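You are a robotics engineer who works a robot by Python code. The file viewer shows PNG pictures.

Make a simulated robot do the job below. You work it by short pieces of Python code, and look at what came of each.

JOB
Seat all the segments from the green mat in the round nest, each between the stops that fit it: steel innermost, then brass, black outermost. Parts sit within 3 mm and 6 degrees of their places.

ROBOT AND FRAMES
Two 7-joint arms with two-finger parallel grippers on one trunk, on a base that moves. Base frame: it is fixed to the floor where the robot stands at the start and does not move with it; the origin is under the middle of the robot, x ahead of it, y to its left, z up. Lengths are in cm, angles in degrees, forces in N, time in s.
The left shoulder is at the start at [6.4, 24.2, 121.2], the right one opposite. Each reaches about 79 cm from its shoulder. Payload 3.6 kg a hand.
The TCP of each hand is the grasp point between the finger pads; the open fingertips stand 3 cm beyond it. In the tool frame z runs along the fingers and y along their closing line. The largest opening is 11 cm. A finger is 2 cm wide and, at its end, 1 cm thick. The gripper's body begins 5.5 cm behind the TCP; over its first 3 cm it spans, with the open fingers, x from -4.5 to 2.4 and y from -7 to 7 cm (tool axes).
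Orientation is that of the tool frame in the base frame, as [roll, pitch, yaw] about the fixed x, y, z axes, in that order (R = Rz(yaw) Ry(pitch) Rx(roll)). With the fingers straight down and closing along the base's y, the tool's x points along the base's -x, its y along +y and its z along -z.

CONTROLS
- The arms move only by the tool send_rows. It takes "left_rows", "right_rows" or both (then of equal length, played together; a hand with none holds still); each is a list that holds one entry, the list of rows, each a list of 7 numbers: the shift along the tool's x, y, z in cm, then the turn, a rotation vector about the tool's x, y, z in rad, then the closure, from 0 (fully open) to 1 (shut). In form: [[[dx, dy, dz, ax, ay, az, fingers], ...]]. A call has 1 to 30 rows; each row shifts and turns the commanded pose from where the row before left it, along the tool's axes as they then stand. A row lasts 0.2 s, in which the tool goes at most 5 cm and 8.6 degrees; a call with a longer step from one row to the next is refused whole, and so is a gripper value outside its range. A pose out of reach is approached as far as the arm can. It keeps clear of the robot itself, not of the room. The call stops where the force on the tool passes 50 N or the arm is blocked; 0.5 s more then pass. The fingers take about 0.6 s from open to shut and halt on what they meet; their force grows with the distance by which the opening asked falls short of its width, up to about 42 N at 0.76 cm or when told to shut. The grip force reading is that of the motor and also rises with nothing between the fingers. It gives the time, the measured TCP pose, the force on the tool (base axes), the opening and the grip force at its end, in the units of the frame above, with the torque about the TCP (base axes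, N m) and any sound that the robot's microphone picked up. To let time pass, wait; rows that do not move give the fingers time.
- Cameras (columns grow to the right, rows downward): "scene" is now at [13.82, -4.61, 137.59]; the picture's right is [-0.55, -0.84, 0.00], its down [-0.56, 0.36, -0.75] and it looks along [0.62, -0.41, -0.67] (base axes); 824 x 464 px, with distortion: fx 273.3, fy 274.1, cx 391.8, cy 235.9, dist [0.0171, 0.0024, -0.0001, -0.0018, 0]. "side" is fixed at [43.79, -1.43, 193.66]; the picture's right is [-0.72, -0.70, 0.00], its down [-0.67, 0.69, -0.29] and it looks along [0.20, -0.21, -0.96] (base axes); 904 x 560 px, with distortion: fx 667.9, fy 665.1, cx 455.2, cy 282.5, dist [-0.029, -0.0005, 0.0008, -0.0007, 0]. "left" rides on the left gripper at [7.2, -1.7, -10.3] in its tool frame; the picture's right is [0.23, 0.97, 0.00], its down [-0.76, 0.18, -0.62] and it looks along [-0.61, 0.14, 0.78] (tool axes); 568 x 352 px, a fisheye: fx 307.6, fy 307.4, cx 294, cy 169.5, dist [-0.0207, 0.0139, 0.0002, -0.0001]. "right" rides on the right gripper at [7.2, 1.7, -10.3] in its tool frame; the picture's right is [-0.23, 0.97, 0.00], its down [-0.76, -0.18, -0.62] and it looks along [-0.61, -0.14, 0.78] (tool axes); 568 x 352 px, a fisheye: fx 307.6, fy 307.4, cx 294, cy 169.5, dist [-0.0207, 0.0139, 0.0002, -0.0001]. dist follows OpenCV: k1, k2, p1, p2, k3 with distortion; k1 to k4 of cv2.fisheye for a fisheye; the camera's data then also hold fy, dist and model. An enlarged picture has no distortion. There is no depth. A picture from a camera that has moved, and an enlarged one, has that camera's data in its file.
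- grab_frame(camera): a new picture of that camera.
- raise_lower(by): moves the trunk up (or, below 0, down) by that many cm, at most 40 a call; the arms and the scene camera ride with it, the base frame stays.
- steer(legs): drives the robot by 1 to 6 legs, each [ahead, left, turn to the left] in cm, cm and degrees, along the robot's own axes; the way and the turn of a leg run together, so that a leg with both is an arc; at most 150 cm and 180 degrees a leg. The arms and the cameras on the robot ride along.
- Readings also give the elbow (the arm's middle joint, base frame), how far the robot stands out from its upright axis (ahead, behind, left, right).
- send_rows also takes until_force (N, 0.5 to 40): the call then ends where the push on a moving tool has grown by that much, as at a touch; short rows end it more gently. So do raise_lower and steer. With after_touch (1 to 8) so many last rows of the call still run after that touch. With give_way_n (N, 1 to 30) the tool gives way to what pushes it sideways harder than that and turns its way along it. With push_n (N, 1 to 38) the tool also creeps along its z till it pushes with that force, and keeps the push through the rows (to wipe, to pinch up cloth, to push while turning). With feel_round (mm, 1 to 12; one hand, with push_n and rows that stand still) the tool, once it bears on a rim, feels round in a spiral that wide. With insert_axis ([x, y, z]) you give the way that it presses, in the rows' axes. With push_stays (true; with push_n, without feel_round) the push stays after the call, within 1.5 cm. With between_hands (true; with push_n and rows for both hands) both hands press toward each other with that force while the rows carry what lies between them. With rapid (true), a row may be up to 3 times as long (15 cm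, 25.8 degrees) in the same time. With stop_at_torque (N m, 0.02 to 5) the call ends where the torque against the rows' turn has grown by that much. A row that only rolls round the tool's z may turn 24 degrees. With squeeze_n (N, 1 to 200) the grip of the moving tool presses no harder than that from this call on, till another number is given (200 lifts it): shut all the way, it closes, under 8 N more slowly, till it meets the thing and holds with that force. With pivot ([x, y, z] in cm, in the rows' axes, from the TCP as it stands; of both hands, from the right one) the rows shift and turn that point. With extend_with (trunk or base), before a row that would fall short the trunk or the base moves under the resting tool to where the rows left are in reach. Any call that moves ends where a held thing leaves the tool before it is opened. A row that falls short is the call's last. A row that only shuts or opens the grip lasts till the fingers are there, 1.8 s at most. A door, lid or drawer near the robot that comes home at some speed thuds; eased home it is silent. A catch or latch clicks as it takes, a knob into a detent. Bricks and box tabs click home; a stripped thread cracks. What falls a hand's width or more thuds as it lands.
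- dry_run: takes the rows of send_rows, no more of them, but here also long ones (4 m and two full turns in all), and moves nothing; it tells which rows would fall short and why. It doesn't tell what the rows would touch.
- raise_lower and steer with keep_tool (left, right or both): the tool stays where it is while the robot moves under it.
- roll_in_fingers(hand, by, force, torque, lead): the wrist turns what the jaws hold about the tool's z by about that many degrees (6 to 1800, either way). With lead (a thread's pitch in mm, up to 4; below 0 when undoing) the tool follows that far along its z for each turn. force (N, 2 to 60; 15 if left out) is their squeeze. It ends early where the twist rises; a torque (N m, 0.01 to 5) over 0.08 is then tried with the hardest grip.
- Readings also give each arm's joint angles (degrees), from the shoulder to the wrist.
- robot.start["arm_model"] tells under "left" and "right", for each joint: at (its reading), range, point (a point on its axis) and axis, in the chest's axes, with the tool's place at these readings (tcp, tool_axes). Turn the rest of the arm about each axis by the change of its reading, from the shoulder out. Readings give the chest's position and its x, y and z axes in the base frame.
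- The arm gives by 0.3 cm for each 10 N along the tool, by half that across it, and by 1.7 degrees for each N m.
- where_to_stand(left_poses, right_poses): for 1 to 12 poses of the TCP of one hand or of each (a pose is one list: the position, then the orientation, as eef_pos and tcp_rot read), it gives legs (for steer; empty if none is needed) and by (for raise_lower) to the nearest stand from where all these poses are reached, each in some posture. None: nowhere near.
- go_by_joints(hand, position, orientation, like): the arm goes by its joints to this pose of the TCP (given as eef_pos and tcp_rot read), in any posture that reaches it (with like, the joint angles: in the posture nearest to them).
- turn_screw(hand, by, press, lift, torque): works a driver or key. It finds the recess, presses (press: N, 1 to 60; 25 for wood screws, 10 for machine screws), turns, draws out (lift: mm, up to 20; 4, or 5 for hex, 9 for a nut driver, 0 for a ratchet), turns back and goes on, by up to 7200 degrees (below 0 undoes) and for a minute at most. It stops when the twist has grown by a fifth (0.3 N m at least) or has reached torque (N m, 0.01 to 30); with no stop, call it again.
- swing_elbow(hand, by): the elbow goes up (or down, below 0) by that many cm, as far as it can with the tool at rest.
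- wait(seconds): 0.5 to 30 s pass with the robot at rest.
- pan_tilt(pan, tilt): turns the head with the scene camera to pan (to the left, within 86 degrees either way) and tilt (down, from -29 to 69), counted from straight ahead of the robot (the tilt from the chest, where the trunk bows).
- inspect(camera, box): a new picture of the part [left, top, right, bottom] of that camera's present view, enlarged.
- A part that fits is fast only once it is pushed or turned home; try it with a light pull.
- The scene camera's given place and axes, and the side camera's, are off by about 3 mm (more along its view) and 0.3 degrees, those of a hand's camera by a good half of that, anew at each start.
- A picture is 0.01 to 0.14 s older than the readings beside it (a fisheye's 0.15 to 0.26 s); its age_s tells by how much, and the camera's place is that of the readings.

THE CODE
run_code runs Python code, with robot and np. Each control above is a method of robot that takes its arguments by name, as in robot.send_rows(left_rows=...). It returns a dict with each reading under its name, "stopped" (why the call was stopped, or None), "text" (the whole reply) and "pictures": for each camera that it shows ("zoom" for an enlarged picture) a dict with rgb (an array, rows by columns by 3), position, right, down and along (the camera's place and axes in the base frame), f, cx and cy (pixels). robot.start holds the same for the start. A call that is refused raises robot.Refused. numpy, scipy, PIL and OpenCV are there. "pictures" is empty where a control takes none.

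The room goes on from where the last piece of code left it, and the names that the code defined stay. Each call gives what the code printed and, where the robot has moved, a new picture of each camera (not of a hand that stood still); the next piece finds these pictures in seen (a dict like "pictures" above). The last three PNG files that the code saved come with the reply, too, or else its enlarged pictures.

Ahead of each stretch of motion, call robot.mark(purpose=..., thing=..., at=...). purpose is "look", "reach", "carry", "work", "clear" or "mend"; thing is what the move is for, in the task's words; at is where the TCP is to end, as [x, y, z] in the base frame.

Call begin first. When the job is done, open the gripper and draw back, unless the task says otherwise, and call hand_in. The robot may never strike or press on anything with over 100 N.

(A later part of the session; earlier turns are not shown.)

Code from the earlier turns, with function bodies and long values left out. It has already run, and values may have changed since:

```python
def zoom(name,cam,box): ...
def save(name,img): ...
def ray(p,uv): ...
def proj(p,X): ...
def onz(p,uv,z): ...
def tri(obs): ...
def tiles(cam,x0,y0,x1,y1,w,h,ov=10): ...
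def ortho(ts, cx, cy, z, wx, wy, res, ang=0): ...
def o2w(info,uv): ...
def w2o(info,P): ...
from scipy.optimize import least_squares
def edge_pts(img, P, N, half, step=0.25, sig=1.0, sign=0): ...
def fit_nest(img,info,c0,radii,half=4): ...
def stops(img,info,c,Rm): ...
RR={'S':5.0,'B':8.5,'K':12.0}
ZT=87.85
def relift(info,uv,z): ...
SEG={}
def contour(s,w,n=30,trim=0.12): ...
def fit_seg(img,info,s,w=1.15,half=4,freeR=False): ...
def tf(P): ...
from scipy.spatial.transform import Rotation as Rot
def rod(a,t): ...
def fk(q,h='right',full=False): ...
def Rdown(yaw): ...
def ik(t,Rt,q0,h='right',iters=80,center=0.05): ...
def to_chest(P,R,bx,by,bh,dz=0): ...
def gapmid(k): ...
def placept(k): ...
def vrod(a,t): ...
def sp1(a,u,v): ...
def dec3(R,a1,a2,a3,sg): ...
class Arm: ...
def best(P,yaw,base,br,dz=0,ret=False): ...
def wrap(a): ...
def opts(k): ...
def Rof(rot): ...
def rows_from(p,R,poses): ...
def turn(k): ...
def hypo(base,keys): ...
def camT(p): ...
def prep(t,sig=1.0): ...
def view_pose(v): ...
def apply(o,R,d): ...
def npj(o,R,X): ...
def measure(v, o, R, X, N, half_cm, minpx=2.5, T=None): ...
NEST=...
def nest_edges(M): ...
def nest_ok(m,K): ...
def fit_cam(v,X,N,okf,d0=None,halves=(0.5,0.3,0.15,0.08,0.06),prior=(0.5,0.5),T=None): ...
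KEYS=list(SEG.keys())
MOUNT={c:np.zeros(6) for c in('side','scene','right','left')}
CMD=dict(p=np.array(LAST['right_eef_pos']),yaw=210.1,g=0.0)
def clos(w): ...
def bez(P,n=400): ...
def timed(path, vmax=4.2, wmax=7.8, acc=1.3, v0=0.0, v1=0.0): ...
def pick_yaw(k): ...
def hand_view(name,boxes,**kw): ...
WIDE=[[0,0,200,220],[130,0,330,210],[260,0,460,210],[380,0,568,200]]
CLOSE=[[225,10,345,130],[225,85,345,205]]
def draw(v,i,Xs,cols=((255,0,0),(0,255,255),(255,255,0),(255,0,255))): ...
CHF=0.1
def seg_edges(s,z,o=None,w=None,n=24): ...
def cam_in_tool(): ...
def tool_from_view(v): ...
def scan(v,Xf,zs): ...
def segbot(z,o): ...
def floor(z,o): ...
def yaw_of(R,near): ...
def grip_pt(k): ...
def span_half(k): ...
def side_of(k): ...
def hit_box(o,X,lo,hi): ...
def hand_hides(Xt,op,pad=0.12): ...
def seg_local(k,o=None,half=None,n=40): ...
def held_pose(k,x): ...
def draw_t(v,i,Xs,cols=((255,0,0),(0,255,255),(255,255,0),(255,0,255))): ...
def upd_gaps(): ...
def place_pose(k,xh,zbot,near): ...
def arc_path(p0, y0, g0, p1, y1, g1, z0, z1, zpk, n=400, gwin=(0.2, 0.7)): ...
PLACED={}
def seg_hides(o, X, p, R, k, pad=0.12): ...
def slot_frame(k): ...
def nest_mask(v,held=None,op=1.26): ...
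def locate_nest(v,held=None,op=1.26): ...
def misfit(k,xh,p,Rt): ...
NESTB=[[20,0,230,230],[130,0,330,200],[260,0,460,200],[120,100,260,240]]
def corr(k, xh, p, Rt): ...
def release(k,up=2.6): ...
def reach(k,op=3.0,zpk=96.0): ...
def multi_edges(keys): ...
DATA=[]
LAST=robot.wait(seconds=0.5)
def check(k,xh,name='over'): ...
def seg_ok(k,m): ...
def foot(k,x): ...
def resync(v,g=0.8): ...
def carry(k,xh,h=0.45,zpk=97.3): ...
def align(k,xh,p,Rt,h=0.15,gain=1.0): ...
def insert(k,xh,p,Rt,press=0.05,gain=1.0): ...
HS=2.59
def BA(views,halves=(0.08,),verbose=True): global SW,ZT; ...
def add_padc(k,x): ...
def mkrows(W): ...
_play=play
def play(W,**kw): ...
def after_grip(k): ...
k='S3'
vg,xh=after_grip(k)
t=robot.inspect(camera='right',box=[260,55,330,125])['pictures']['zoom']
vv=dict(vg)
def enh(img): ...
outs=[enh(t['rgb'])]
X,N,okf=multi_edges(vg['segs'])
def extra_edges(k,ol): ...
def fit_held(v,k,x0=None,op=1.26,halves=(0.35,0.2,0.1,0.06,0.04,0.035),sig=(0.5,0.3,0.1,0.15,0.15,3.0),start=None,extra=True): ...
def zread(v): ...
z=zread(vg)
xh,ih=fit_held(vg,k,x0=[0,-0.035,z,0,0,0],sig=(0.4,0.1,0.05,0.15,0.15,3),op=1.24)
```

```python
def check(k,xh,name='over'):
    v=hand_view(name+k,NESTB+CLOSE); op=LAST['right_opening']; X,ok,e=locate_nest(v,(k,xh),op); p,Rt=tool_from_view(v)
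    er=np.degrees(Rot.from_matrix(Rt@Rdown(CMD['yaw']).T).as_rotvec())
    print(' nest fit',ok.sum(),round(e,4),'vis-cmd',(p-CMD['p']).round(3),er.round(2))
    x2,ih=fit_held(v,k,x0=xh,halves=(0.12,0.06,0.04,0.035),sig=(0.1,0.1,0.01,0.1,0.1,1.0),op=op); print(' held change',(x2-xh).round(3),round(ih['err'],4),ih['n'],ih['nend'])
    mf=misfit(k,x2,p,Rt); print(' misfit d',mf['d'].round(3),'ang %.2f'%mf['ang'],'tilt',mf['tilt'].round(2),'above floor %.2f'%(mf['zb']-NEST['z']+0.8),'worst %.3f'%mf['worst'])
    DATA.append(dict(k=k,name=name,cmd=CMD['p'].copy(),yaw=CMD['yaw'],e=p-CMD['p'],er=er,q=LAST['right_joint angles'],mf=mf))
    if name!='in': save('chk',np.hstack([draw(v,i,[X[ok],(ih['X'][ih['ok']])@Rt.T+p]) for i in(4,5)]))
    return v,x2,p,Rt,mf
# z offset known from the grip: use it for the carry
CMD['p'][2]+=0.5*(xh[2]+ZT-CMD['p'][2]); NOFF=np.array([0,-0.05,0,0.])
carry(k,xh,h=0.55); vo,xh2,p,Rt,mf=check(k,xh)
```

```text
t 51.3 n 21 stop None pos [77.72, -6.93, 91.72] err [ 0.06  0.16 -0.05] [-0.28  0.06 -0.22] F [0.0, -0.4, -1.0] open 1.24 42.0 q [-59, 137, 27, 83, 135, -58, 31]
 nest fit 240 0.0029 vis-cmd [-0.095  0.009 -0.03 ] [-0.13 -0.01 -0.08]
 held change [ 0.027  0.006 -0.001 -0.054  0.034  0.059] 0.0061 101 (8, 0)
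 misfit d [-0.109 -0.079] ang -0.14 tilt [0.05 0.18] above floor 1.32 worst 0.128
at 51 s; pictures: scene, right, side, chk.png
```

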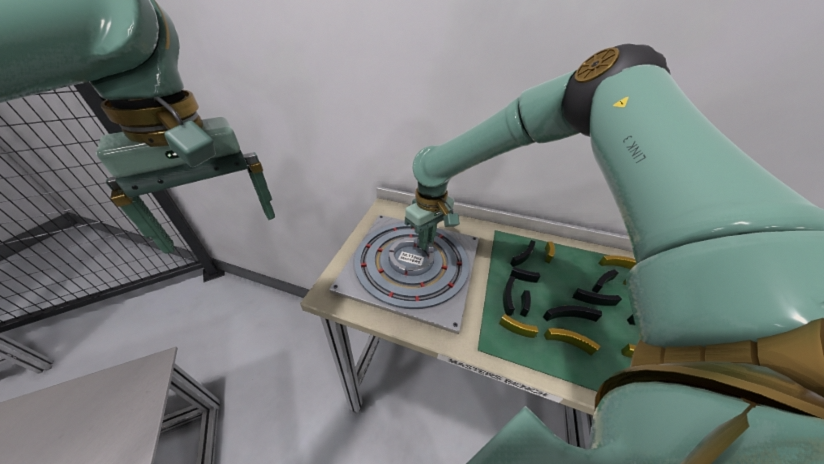

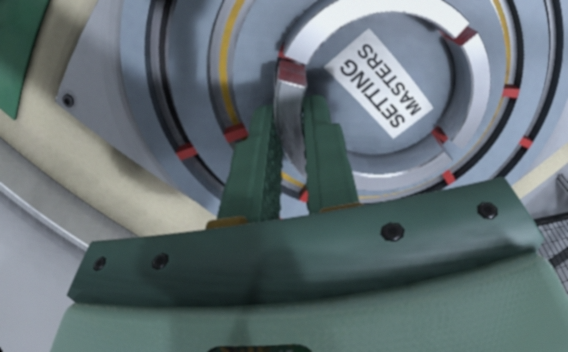

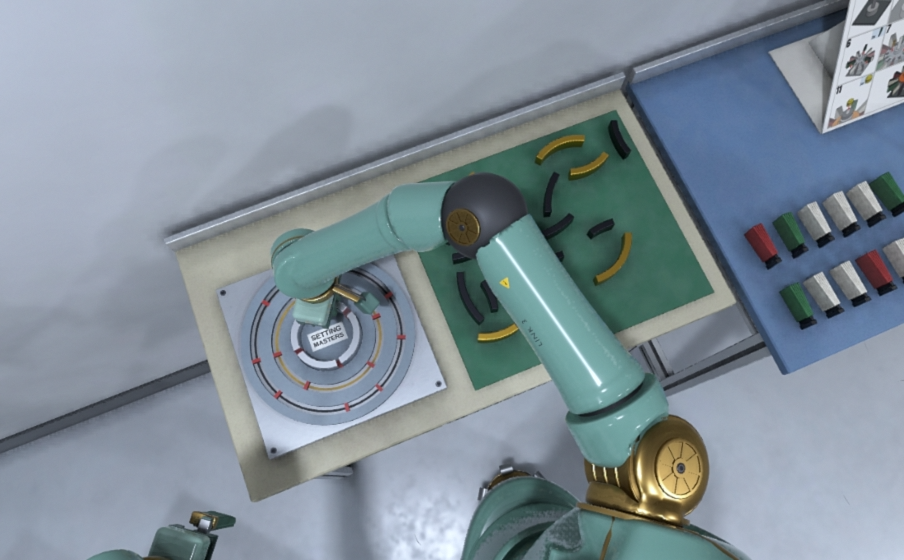

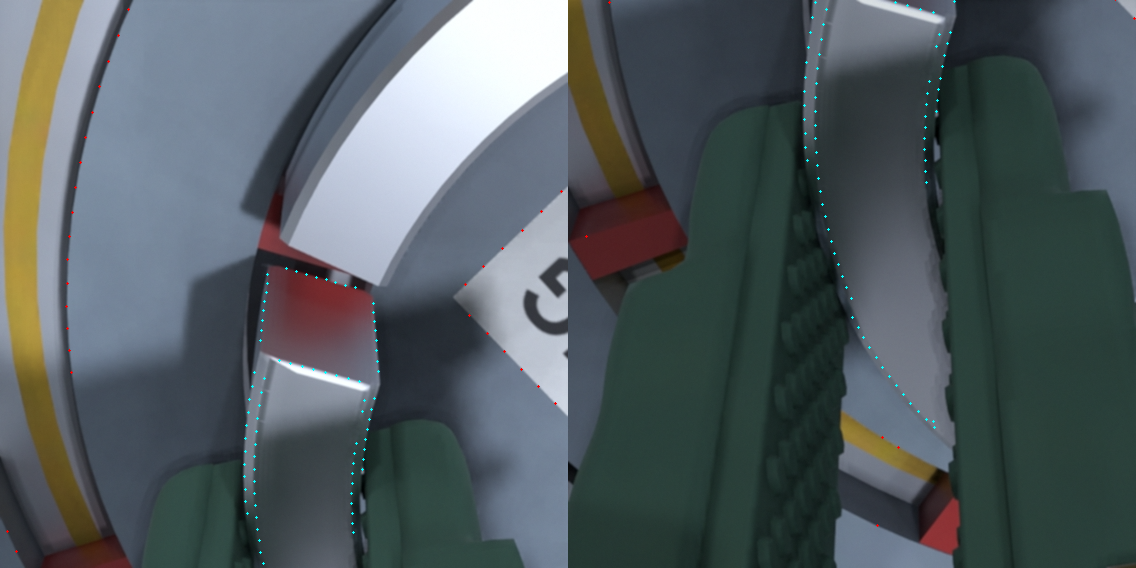

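```python
NESTB=[[20,0,230,230],[130,0,330,200],[260,0,460,200],[360,0,568,210]]
vo,xh2,p,Rt,mf=check(k,xh)
X,N,K=nest_edges(NEST); o,R=apply(*view_pose(vo),vo['d']); m=measure(vo,o,R,X,N,0.05); vis=vo['nestmask'](X); ok=nest_ok(m,K)&vis
print((m['S']>0).sum(),(vis&(m['S']>0)).sum(),ok.sum())
bad=vis&(m['S']>2.5)&~ok; print(np.round(m['Cin'][bad][::25]),np.round(m['Cout'][bad][::25]))
save('chk',np.hstack([draw(vo,i,[X[ok],X[vis&~ok]]) for i in(1,2,3)]))
```

```text
nest fit 438 0.004 vis-cmd [-0.102  0.012 -0.03 ] [-0.15 -0.08 -0.07]
 held change [ 0.027  0.004 -0.    -0.06   0.039  0.084] 0.0057 101 (8, 0)
 misfit d [-0.11  -0.081] ang -0.15 tilt [-0.    0.15] above floor 1.32 worst 0.129
1050 510 438
[[ 34.  38.  46.]
 [ 56.  65.  74.]
 [ 79.  88. 102.]] [[38. 16. 18.]
 [37. 39. 44.]
 [97. 39. 42.]]
at 51 s; pictures: chk.png
```

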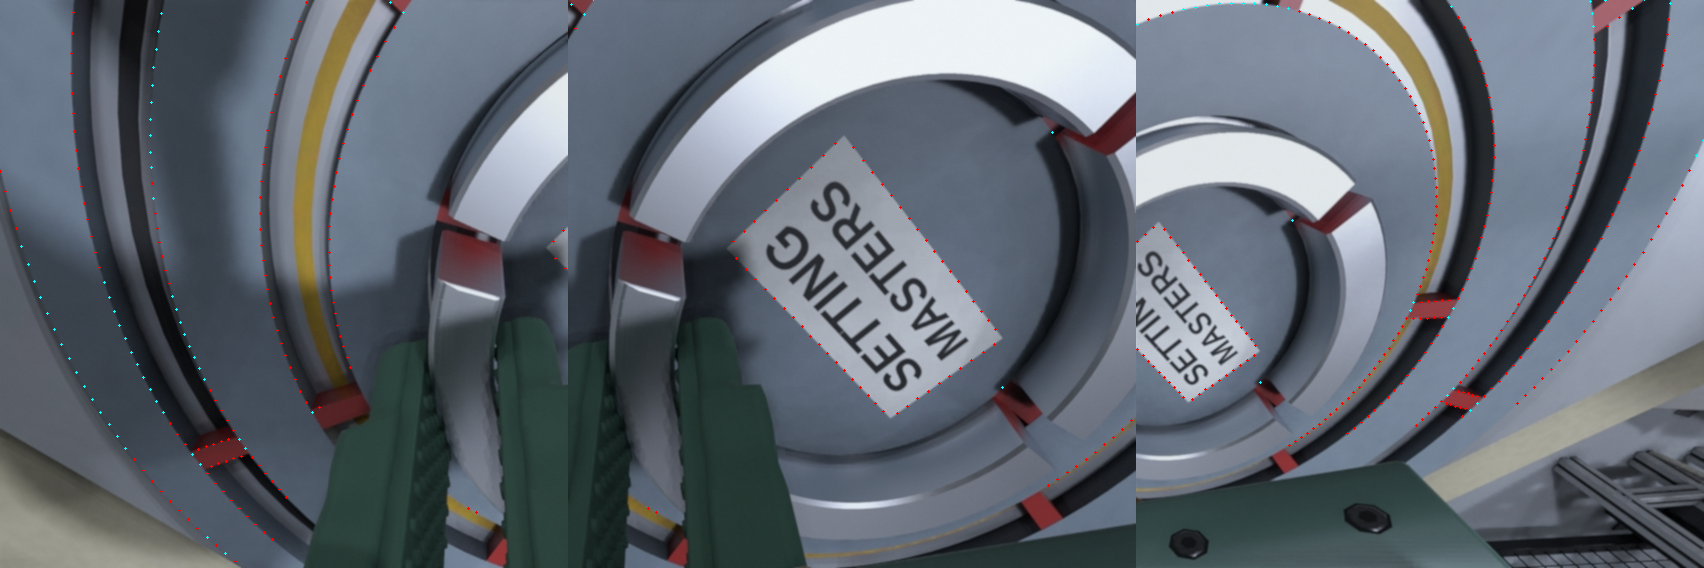

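```python
def nest_ok(m,K):
    Ci,Co=m['Cin'],m['Cout']
    blue=(Ci[:,2]>Ci[:,0]+4)&(Ci[:,2]>=Ci[:,1])&(Ci.mean(1)>40)
    notred=Co[:,0]<Co[:,1]+20
    notgreen=~((Co[:,1]>Co[:,0]+12)&(Co[:,1]>Co[:,2]+2))
    red=(Ci[:,0]>Ci[:,1]+30)
    white=(Ci.mean(1)>Co.mean(1)+15)&(Co[:,2]>Co[:,0]+5)
    return (m['S']>2.0)&np.where(K==0,blue&notred&notgreen,np.where(K==1,red&notgreen,white))
r=insert(k,xh2,p,Rt); vi,xh4,p,Rt,mf=check(k,xh2,'in')
```

```text
correct [ 0.13  -0.042] 0.15 drop 1.32
t 53.1 n 8 stop None pos [77.76, -7.15, 90.26] err [-0.03 -0.02 -0.14] [-0.08 -0.06 -0.27] F [-1.9, 1.5, 0.9] open 1.24 42.2 q [-61, 137, 28, 82, 134, -57, 30]
 mean F [-1.71, 1.89, 0.15]
 nest fit 405 0.0037 vis-cmd [-0.085 -0.061 -0.003] [-0.01 -0.01 -0.17]
 held change [ 0.008 -0.031 -0.005  0.018  0.036  0.916] 0.0026 103 (8, 0)
 misfit d [ 0.09  -0.039] ang -1.01 tilt [0.14 0.16] above floor -0.02 worst 0.104
at 53 s; pictures: scene, right, side, 279_zoom.png, 280_zoom.png, 281_zoom.png
```

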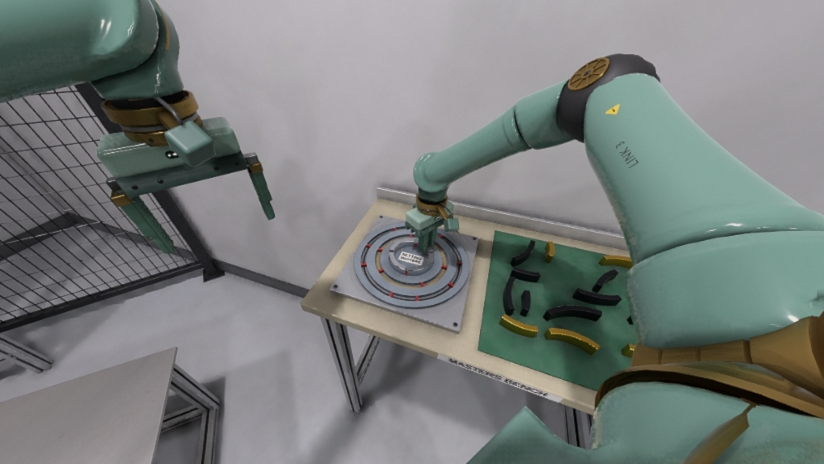

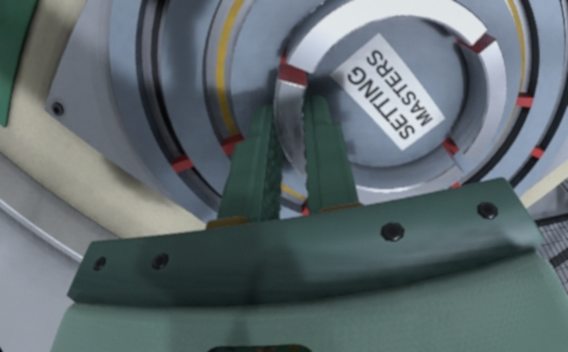

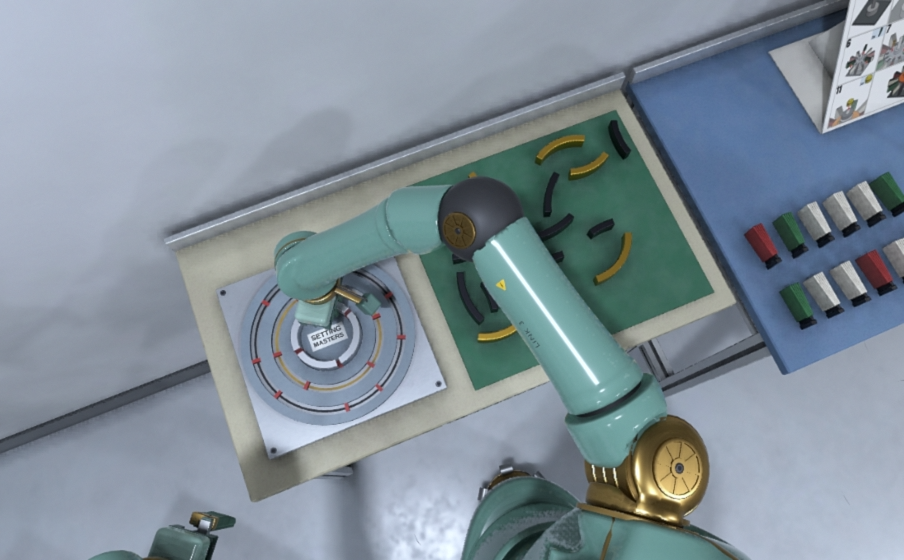

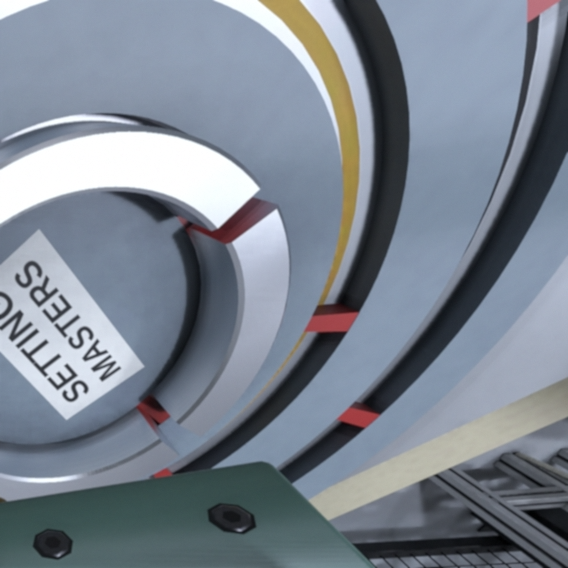

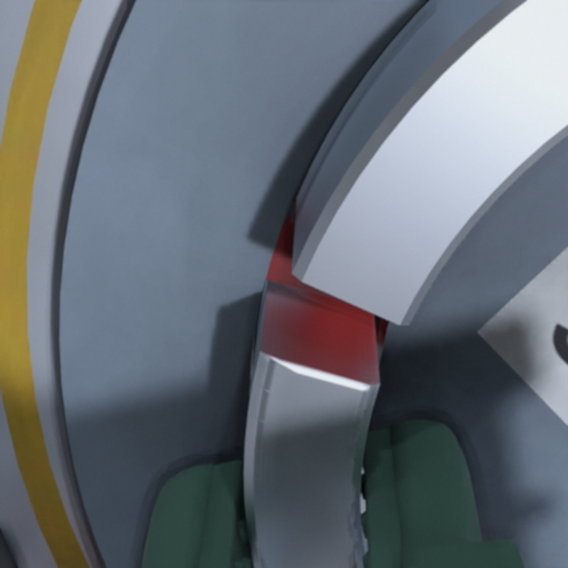

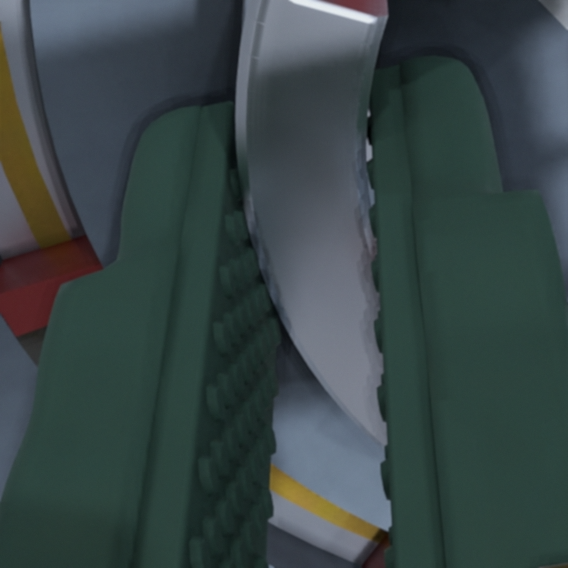

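```python
def dry_seq(keys,startup=2.6):
    poses=[(CMD['p']+[0,0,startup],Rdown(CMD['yaw']),0.7)]; names=['up']; p0=CMD['p']; y0=CMD['yaw']
    for k in keys:
        y=pick_yaw(k); m=SEG[k]['m']; q=slot_frame(k)[0][:2]; d=turn(k)
        for P,yy,n in[([*(m+p0[:2])/2,96],(y+y0)/2,'mid0'),([*m,92.5],y,'hov'),([*m,89.5],y,'pick'),([*m,93],y,'lift'),([*(m+q)/2,97],y+d/2,'mid'),([*q,94],y+d,'over'),([*q,90.4],y+d,'place'),([*q,93.3],y+d,'up')]: poses.append((P,Rdown(yy),0.7)); names.append(k+n)
        p0=q; y0=y+d
    t=robot.dry_run(right_rows=[rows_from(CMD['p'],Rdown(CMD['yaw']),poses)])['text']; return t
for ks in (['B1'],['B2'],['B3'],['B4'],['B5'],['B6'],['B5','B1','B2'],['B2','B3','B4'],['B1','B2','B3']): print(ks,dry_seq(ks)[:230])
```

```text
['B1'] every row is in reach
['B2'] every row is in reach
['B3'] every row is in reach
['B4'] every row is in reach
['B5'] every row is in reach
['B6'] every row is in reach
['B5', 'B1', 'B2'] every row is in reach
['B2', 'B3', 'B4'] every row is in reach
['B1', 'B2', 'B3'] right hand would fall short: row 15, 16, 17 (row 15: joint 1, 2 at its end (1 is at the shoulder); short by 2.0 cm and 2.0 degrees; another posture of the arm reaches the last pose; with extend_with the robot looks for a place fro
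at 53 s; pictures: scene, side
```

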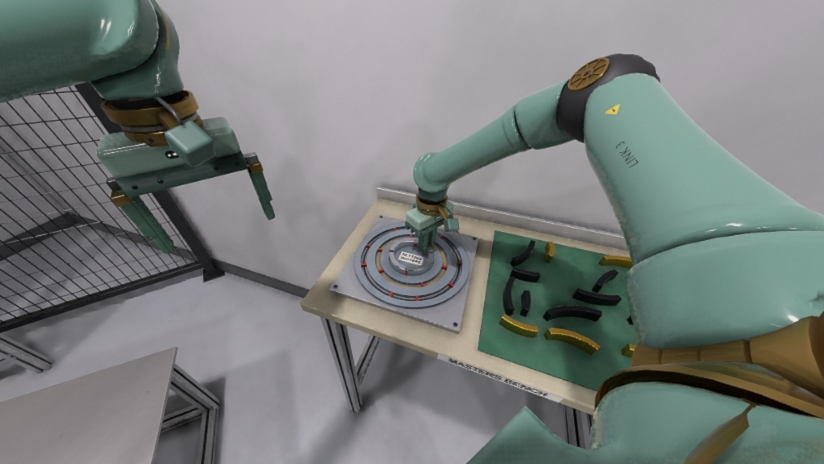

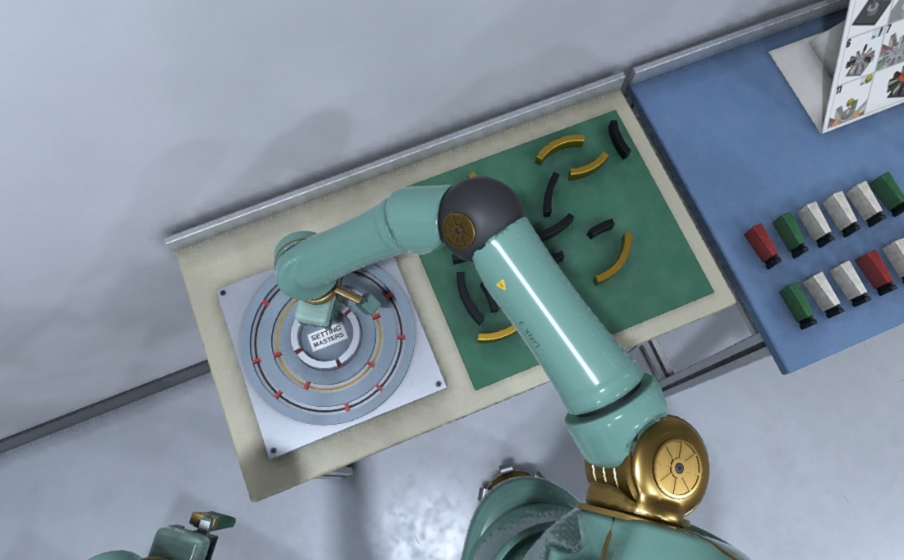

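```python
def fit_multi(v,k,x0,sig,op,coarse=True):
    x,ih=fit_held(v,k,x0=x0,sig=sig,op=op,halves=(0.35,0.2,0.1,0.06,0.04,0.035) if coarse else (0.12,0.06,0.04,0.035))
    sc=lambda ih: np.exp(-0.5*(ih['res']/0.007)**2).sum()
    C=[(sc(ih),x,ih)]
    for dy,dyaw in[(0,1),(0,-1),(0.04,0),(-0.04,0),(0.035,-0.9),(-0.035,0.9)]:
        s=x.copy(); s[1]+=dy; s[5]+=dyaw*(5/RR[k[0]])**0.5
        x1,i1=fit_held(v,k,x0=x0,sig=sig,op=op,start=s,halves=(0.04,0.035,0.03)); C.append((sc(i1),x1,i1))
    C.sort(key=lambda c:-c[0]); good=[c for c in C if c[0]>0.93*C[0][0]]
    spread=np.ptp([c[1] for c in good],axis=0)
    C[0][2]['spread']=spread[[0,1,5]].round(3); C[0][2]['score']=round(C[0][0]); return C[0][1],C[0][2]
def after_grip(k):
    left=[x for x in KEYS if x!=k and x not in PLACED]
    v=hand_view('grip'+k,WIDE+CLOSE+[[250,35,340,125]],segs=left,nest=False); z=zread(v); zs=0.06; zv=None
    if left:
        X,N,okf=multi_edges(left); v['d'],ok,e,m=fit_cam(v,X,N,okf,d0=MOUNT['right'],halves=(0.3,0.2,0.12,0.08),prior=(0.1,0.1))
        p,Rt=tool_from_view(v); print(' vis-cmd',(p-CMD['p']).round(2),np.degrees(Rot.from_matrix(Rt@Rdown(CMD['yaw']).T).as_rotvec()).round(2),'n',ok.sum(),round(e,3))
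        zv=p[2]-ZT
        if ok.sum()>150 and abs(zv-z)<0.15: z=(z+zv)/2; zs=0.05
    xh,ih=fit_multi(v,k,[0,side_of(k)*0.15/(RR[k[0]]-0.6),z,0,0,0],(0.4,0.1,zs,0.15,0.15,3),LAST['right_opening'])
    print(' held',k,'side',side_of(k),xh.round(3),'z prior',round(z,2),zv and round(zv,2),'err',round(ih['err'],4),ih['n'],ih['nend'],ih['score'],ih['spread'])
    save('held',np.hstack([enh(draw_t(v,i,[ih['X'][ih['ok']],ih['X'][~ih['ok']]])) for i in(4,5)]))
    return v,xh
def check(k,xh,name='over'):
    v=hand_view(name+k,NESTB+CLOSE+[[250,35,340,125]]); op=LAST['right_opening']; X,ok,e=locate_nest(v,(k,xh),op); p,Rt=tool_from_view(v)
    er=np.degrees(Rot.from_matrix(Rt@Rdown(CMD['yaw']).T).as_rotvec())
    print(' nest fit',ok.sum(),round(e,4),'vis-cmd',(p-CMD['p']).round(3),er.round(2),'vis-read',(p-v['read'][0]).round(2))
    x2,ih=fit_multi(v,k,xh,(0.1,0.1,0.01,0.1,0.1,1.0),op,coarse=False); print(' held change',(x2-xh).round(3),round(ih['err'],4),ih['n'],ih['nend'],ih['score'],ih['spread'])
    mf=misfit(k,x2,p,Rt); mf['above']=mf['zb']-NEST['z']+0.8; mf['nn']=ok.sum(); mf['ih']=ih
    print(' misfit d',mf['d'].round(3),'ang %.2f'%mf['ang'],'tilt',mf['tilt'].round(2),'above floor %.2f'%mf['above'],'worst %.3f'%mf['worst'])
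    DATA.append(dict(k=k,name=name,cmd=CMD['p'].copy(),yaw=CMD['yaw'],e=p-CMD['p'],er=er,q=LAST['right_joint angles'],mf=mf))
    save('chk_'+name,np.hstack([draw(v,i,[X[ok],(ih['X'][ih['ok']])@Rt.T+p]) for i in(4,5)]))
    return v,x2,p,Rt,mf
def sync_nest():
    d=[x for x in DATA if x['name']=='over'][-1]; i=DATA[-1]
    CMD['p']=CMD['p']+np.r_[0.5*(d['e']+i['e'])[:2],d['e'][2]]; CMD['tilt']=0.6*np.r_[(0.5*(d['er']+i['er']))[:2],0]; CMD['yaw']+=0.5*0.5*(d['er'][2]+i['er'][2])
OFF=np.array([0,0.08,0.03]); NOFF=np.zeros(4)
release('S3'); sync_nest(); k='B5'; r=reach(k); vg,xh=after_grip(k)
```

```text
t 54.5 n 4 stop None pos [77.7, -7.06, 92.94] err [-0.09  0.07 -0.06] [-0.   -0.   -0.27] F [0.1, -0.9, 1.8] open 2.34 0.0 q [-57, 137, 27, 84, 136, -60, 32]
t 58.2 n 16 stop None pos [52.56, -31.91, 89.54] err [-0.03  0.11 -0.07] [-0.22 -0.   -0.17] F [-1.0, 0.2, -0.1] open 1.24 41.7 q [21, 119, -72, 133, 82, -35, 5]
 vis-cmd [-0.09 -0.01 -0.14] [-0.18 -0.01 -0.04] n 194 0.011
 held B5 side -1.0 [-0.138 -0.048  1.482  0.014  0.039 -0.476] z prior 1.54 1.53 err 0.0034 113 (8, 0) 80 [0.001 0.002 0.016]
at 58 s; pictures: scene, right, side, held.png
```

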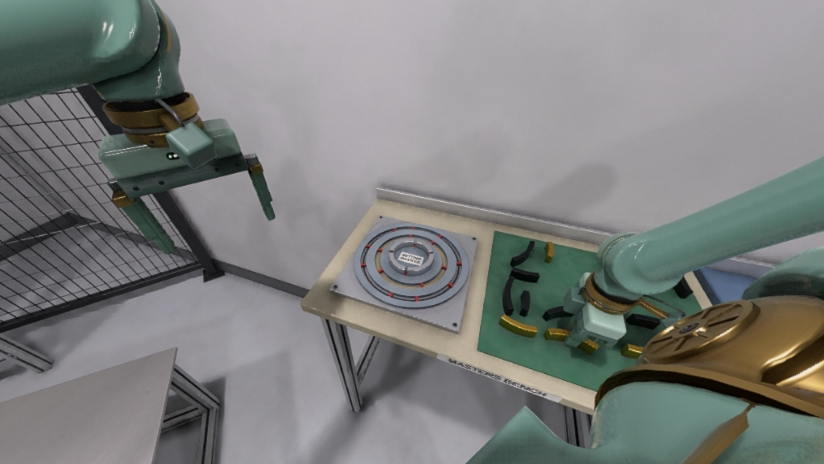

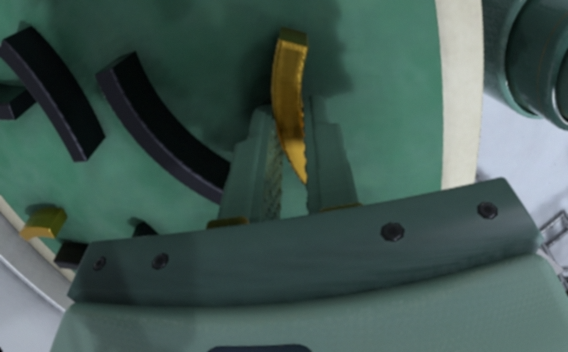

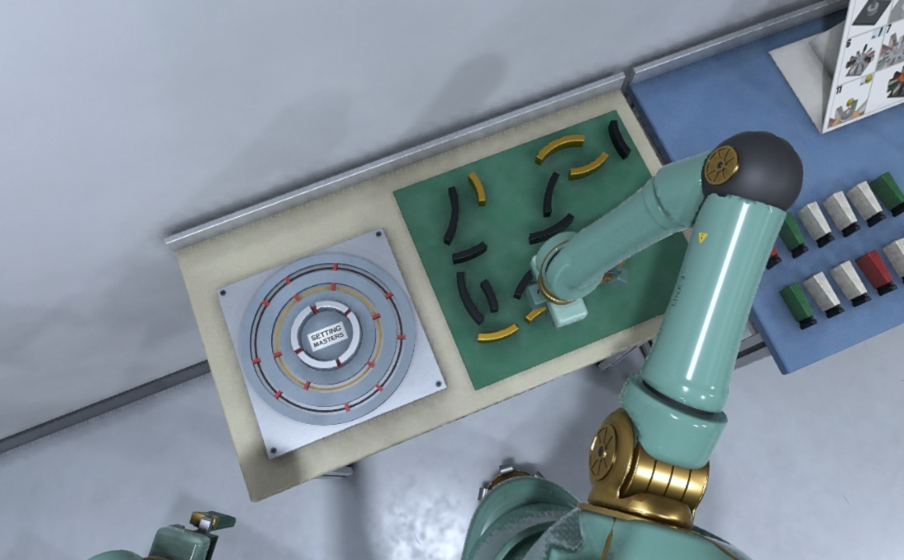

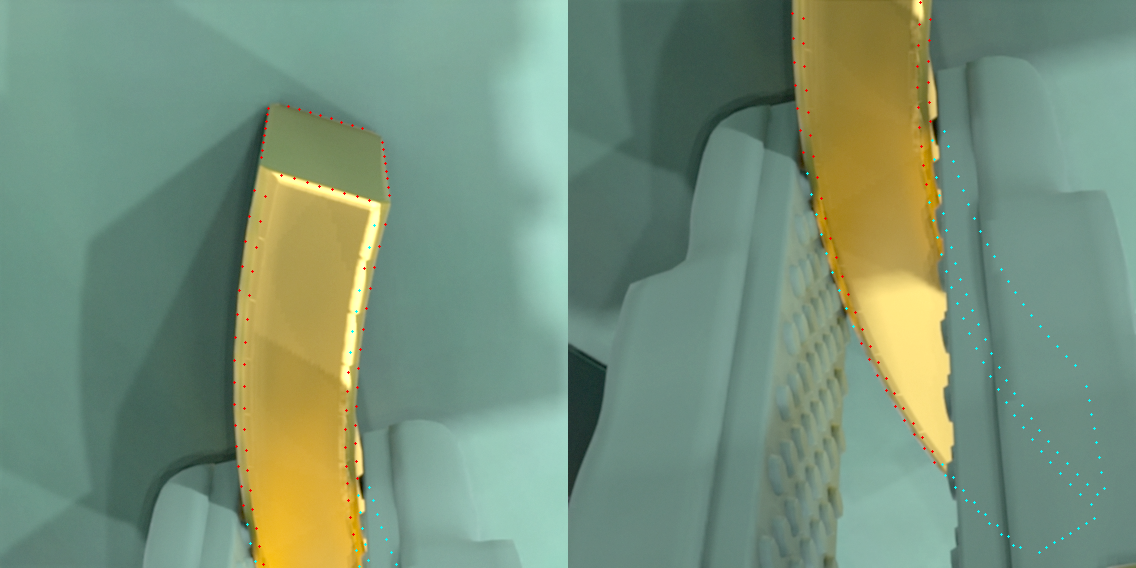

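```python
def go_over(k,xh):
    CMD['p'][2]+=0.5*(xh[2]+ZT-CMD['p'][2]); carry(k,xh,h=0.55); return check(k,xh)
vo,xh2,p,Rt,mf=go_over(k,xh)
```

```text
t 61.7 n 17 stop None pos [76.22, -11.49, 91.58] err [ 0.02 -0.11 -0.2 ] [-0.08 -0.11  0.14] F [-0.7, 0.1, -3.2] open 1.24 41.7 q [-52, 134, 17, 89, 135, -52, 51]
 nest fit 315 0.0047 vis-cmd [ 0.028 -0.133 -0.119] [-0.07 -0.09  0.22] vis-read [ 0.01 -0.02  0.08]
 held change [ 0.009  0.002 -0.006  0.034  0.03  -0.282] 0.0032 107 (1, 0) 69 [0.01  0.001 0.056]
 misfit d [ 0.14  -0.001] ang 0.50 tilt [-0.13 -0.01] above floor 1.24 worst 0.160
at 62 s; pictures: scene, right, side, chk_over.png
```

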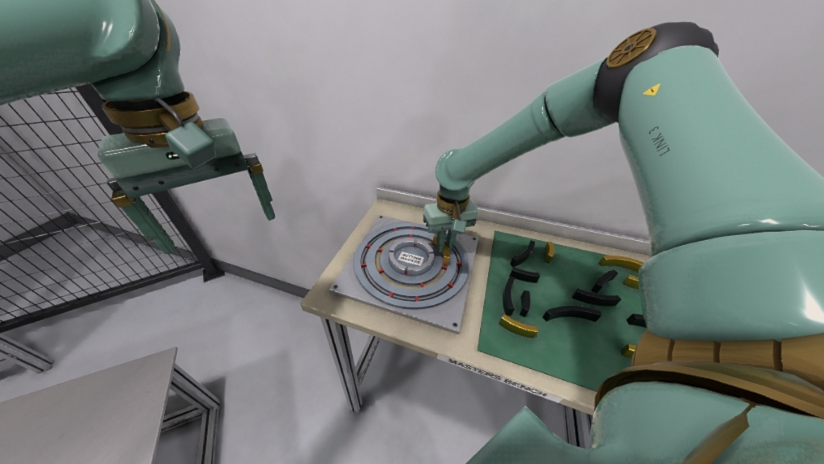

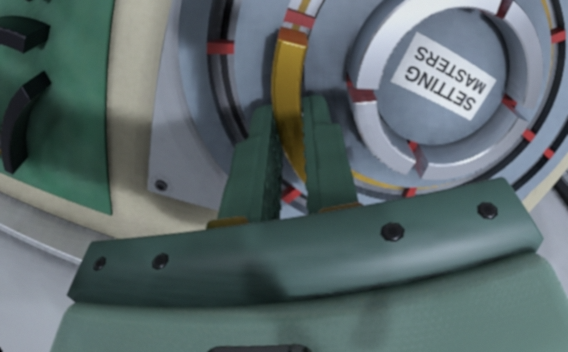

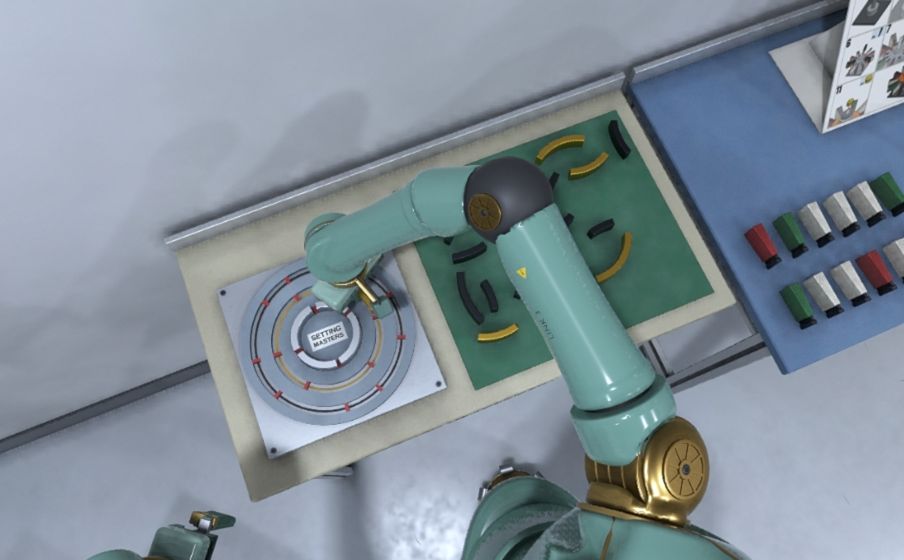

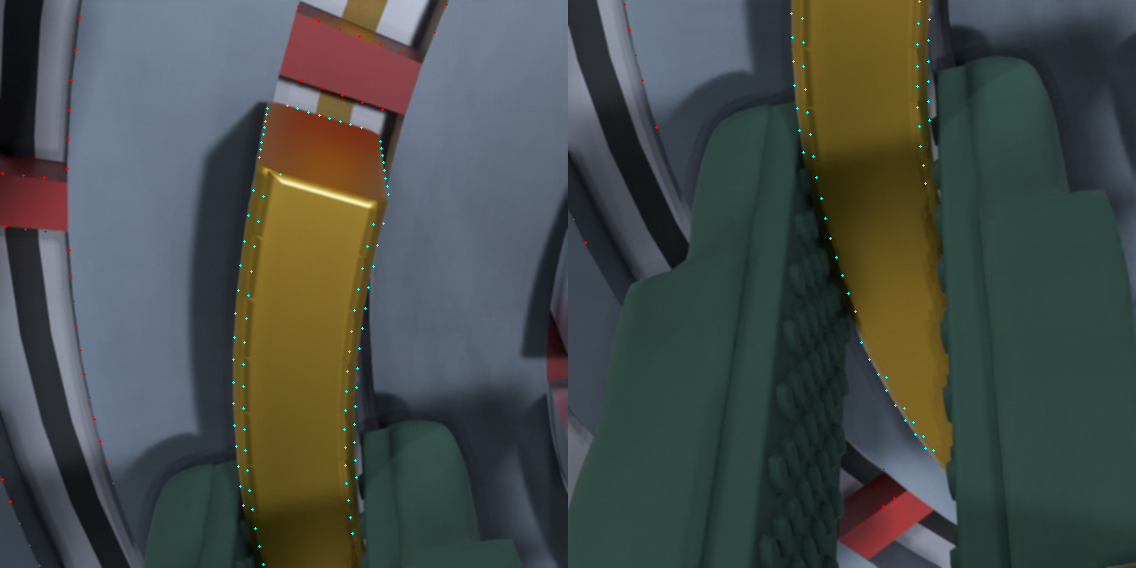

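```python
r=insert(k,xh2,p,Rt); vi,xh4,p,Rt,mf=check(k,xh2,'in')
print(dry_seq(['B1'])[:200]); print(dry_seq(['B6'])[:200])
```

```text
correct [-0.022  0.14 ] -0.5 drop 1.24
t 63.5 n 8 stop None pos [76.27, -11.18, 90.35] err [ 0.09  0.06 -0.14] [-0.23  0.17  0.05] F [0.7, -1.5, -1.0] open 1.24 41.4 q [-54, 135, 18, 88, 135, -51, 51]
 mean F [0.05, -1.31, -2.48]
 nest fit 266 0.004 vis-cmd [ 0.055 -0.043  0.   ] [-0.12  0.    0.29] vis-read [-0.04 -0.1   0.14]
 held change [-0.07   0.005 -0.003  0.085 -0.058 -0.602] 0.0047 104 (8, 0) 64 [0.039 0.004 0.379]
 misfit d [-0.081  0.108] ang 0.67 tilt [-0.25  0.03] above floor 0.07 worst 0.148
every row is in reach
right hand would fall short: row 7, 8, 9 (row 7: joint 1, 2 at its end (1 is at the shoulder); short by 0.4 cm and 0.0 degrees; another posture of the arm reaches the last pose; with extend_with the r
at 64 s; pictures: scene, right, side, chk_in.png
```

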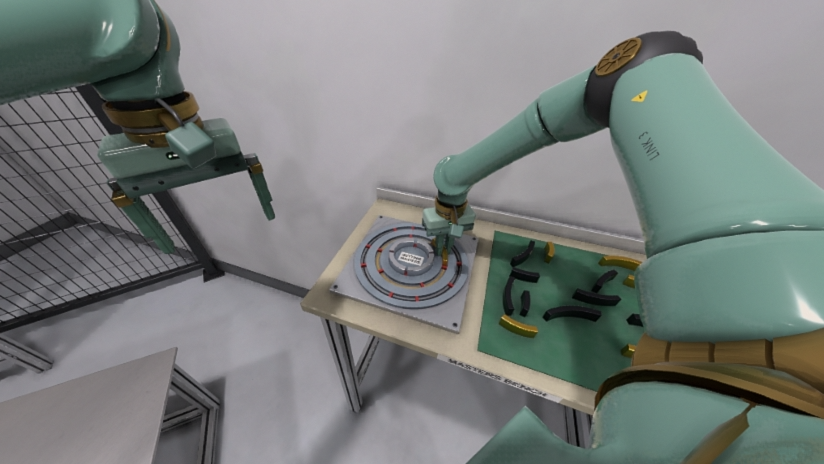

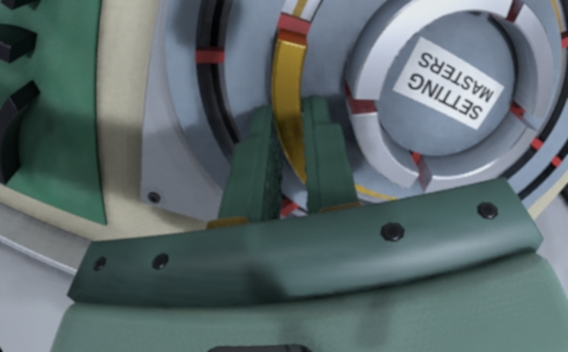

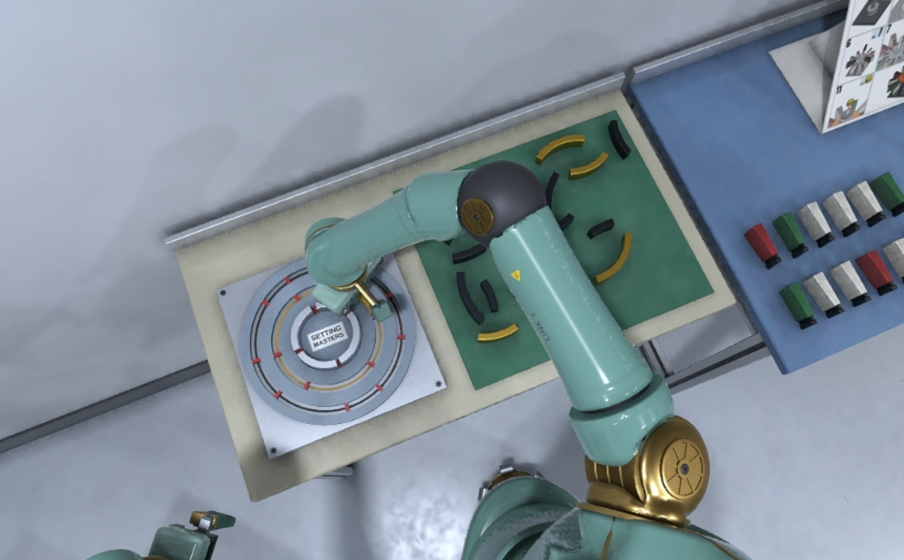

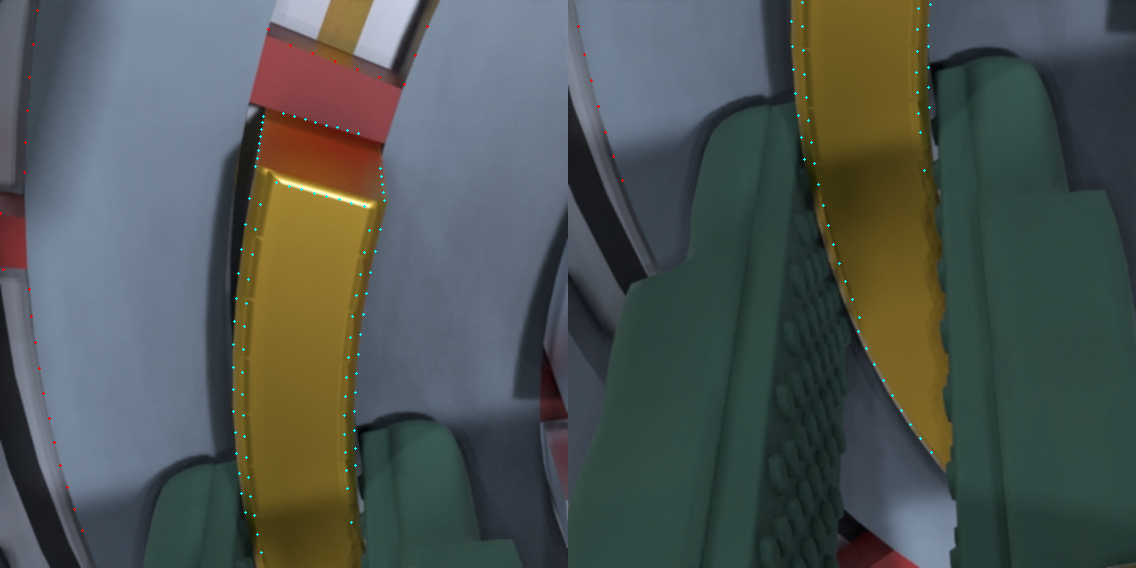

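```python
def check_in(k,xh):
    v=hand_view('in'+k,NESTB+CLOSE); X,ok,e=locate_nest(v,(k,xh),LAST['right_opening']); p,Rt=tool_from_view(v)
    er=np.degrees(Rot.from_matrix(Rt@Rdown(CMD['yaw']).T).as_rotvec()); mf=misfit(k,xh,p,Rt); mf['above']=mf['zb']-NEST['z']+0.8
    print(' IN: nest fit',ok.sum(),'vis-cmd',(p-CMD['p']).round(3),er.round(2),'d',mf['d'].round(3),'ang %.2f'%mf['ang'],'above floor %.2f'%mf['above'],'worst %.3f'%mf['worst'])
    DATA.append(dict(k=k,name='in',cmd=CMD['p'].copy(),yaw=CMD['yaw'],e=p-CMD['p'],er=er,q=LAST['right_joint angles'],mf=mf))
    save('chk_in',np.hstack([v['tiles'][i]['rgb'] for i in(4,5)])); return mf
def next_one(prev,k):
    release(prev); sync_nest(); reach(k); return after_grip(k)
vg,xh=next_one('B5','B1'); k='B1'
```

```text
t 64.9 n 4 stop None pos [76.32, -11.11, 92.98] err [ 0.14  0.13 -0.11] [-0.23  0.17  0.05] F [-1.3, -0.3, -0.4] open 2.31 0.0 q [-50, 135, 17, 90, 136, -54, 52]
t 68.3 n 14 stop None pos [75.54, -39.16, 89.78] err [0.   0.25 0.17] [-0.09  0.04 -0.16] F [-0.4, 0.7, -0.1] open 1.2 41.6 q [-29, 103, -7, 73, 134, -63, 50]
 vis-cmd [-0.06  0.1   0.13] [-0.08 -0.03 -0.06] n 324 0.011
 held B1 side -1.0 [-0.123 -0.04   1.71  -0.232  0.272 -0.657] z prior 1.8 1.8 err 0.0031 110 (8, 0) 76 [0.003 0.    0.021]
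at 68 s; pictures: scene, right, side, held.png
```

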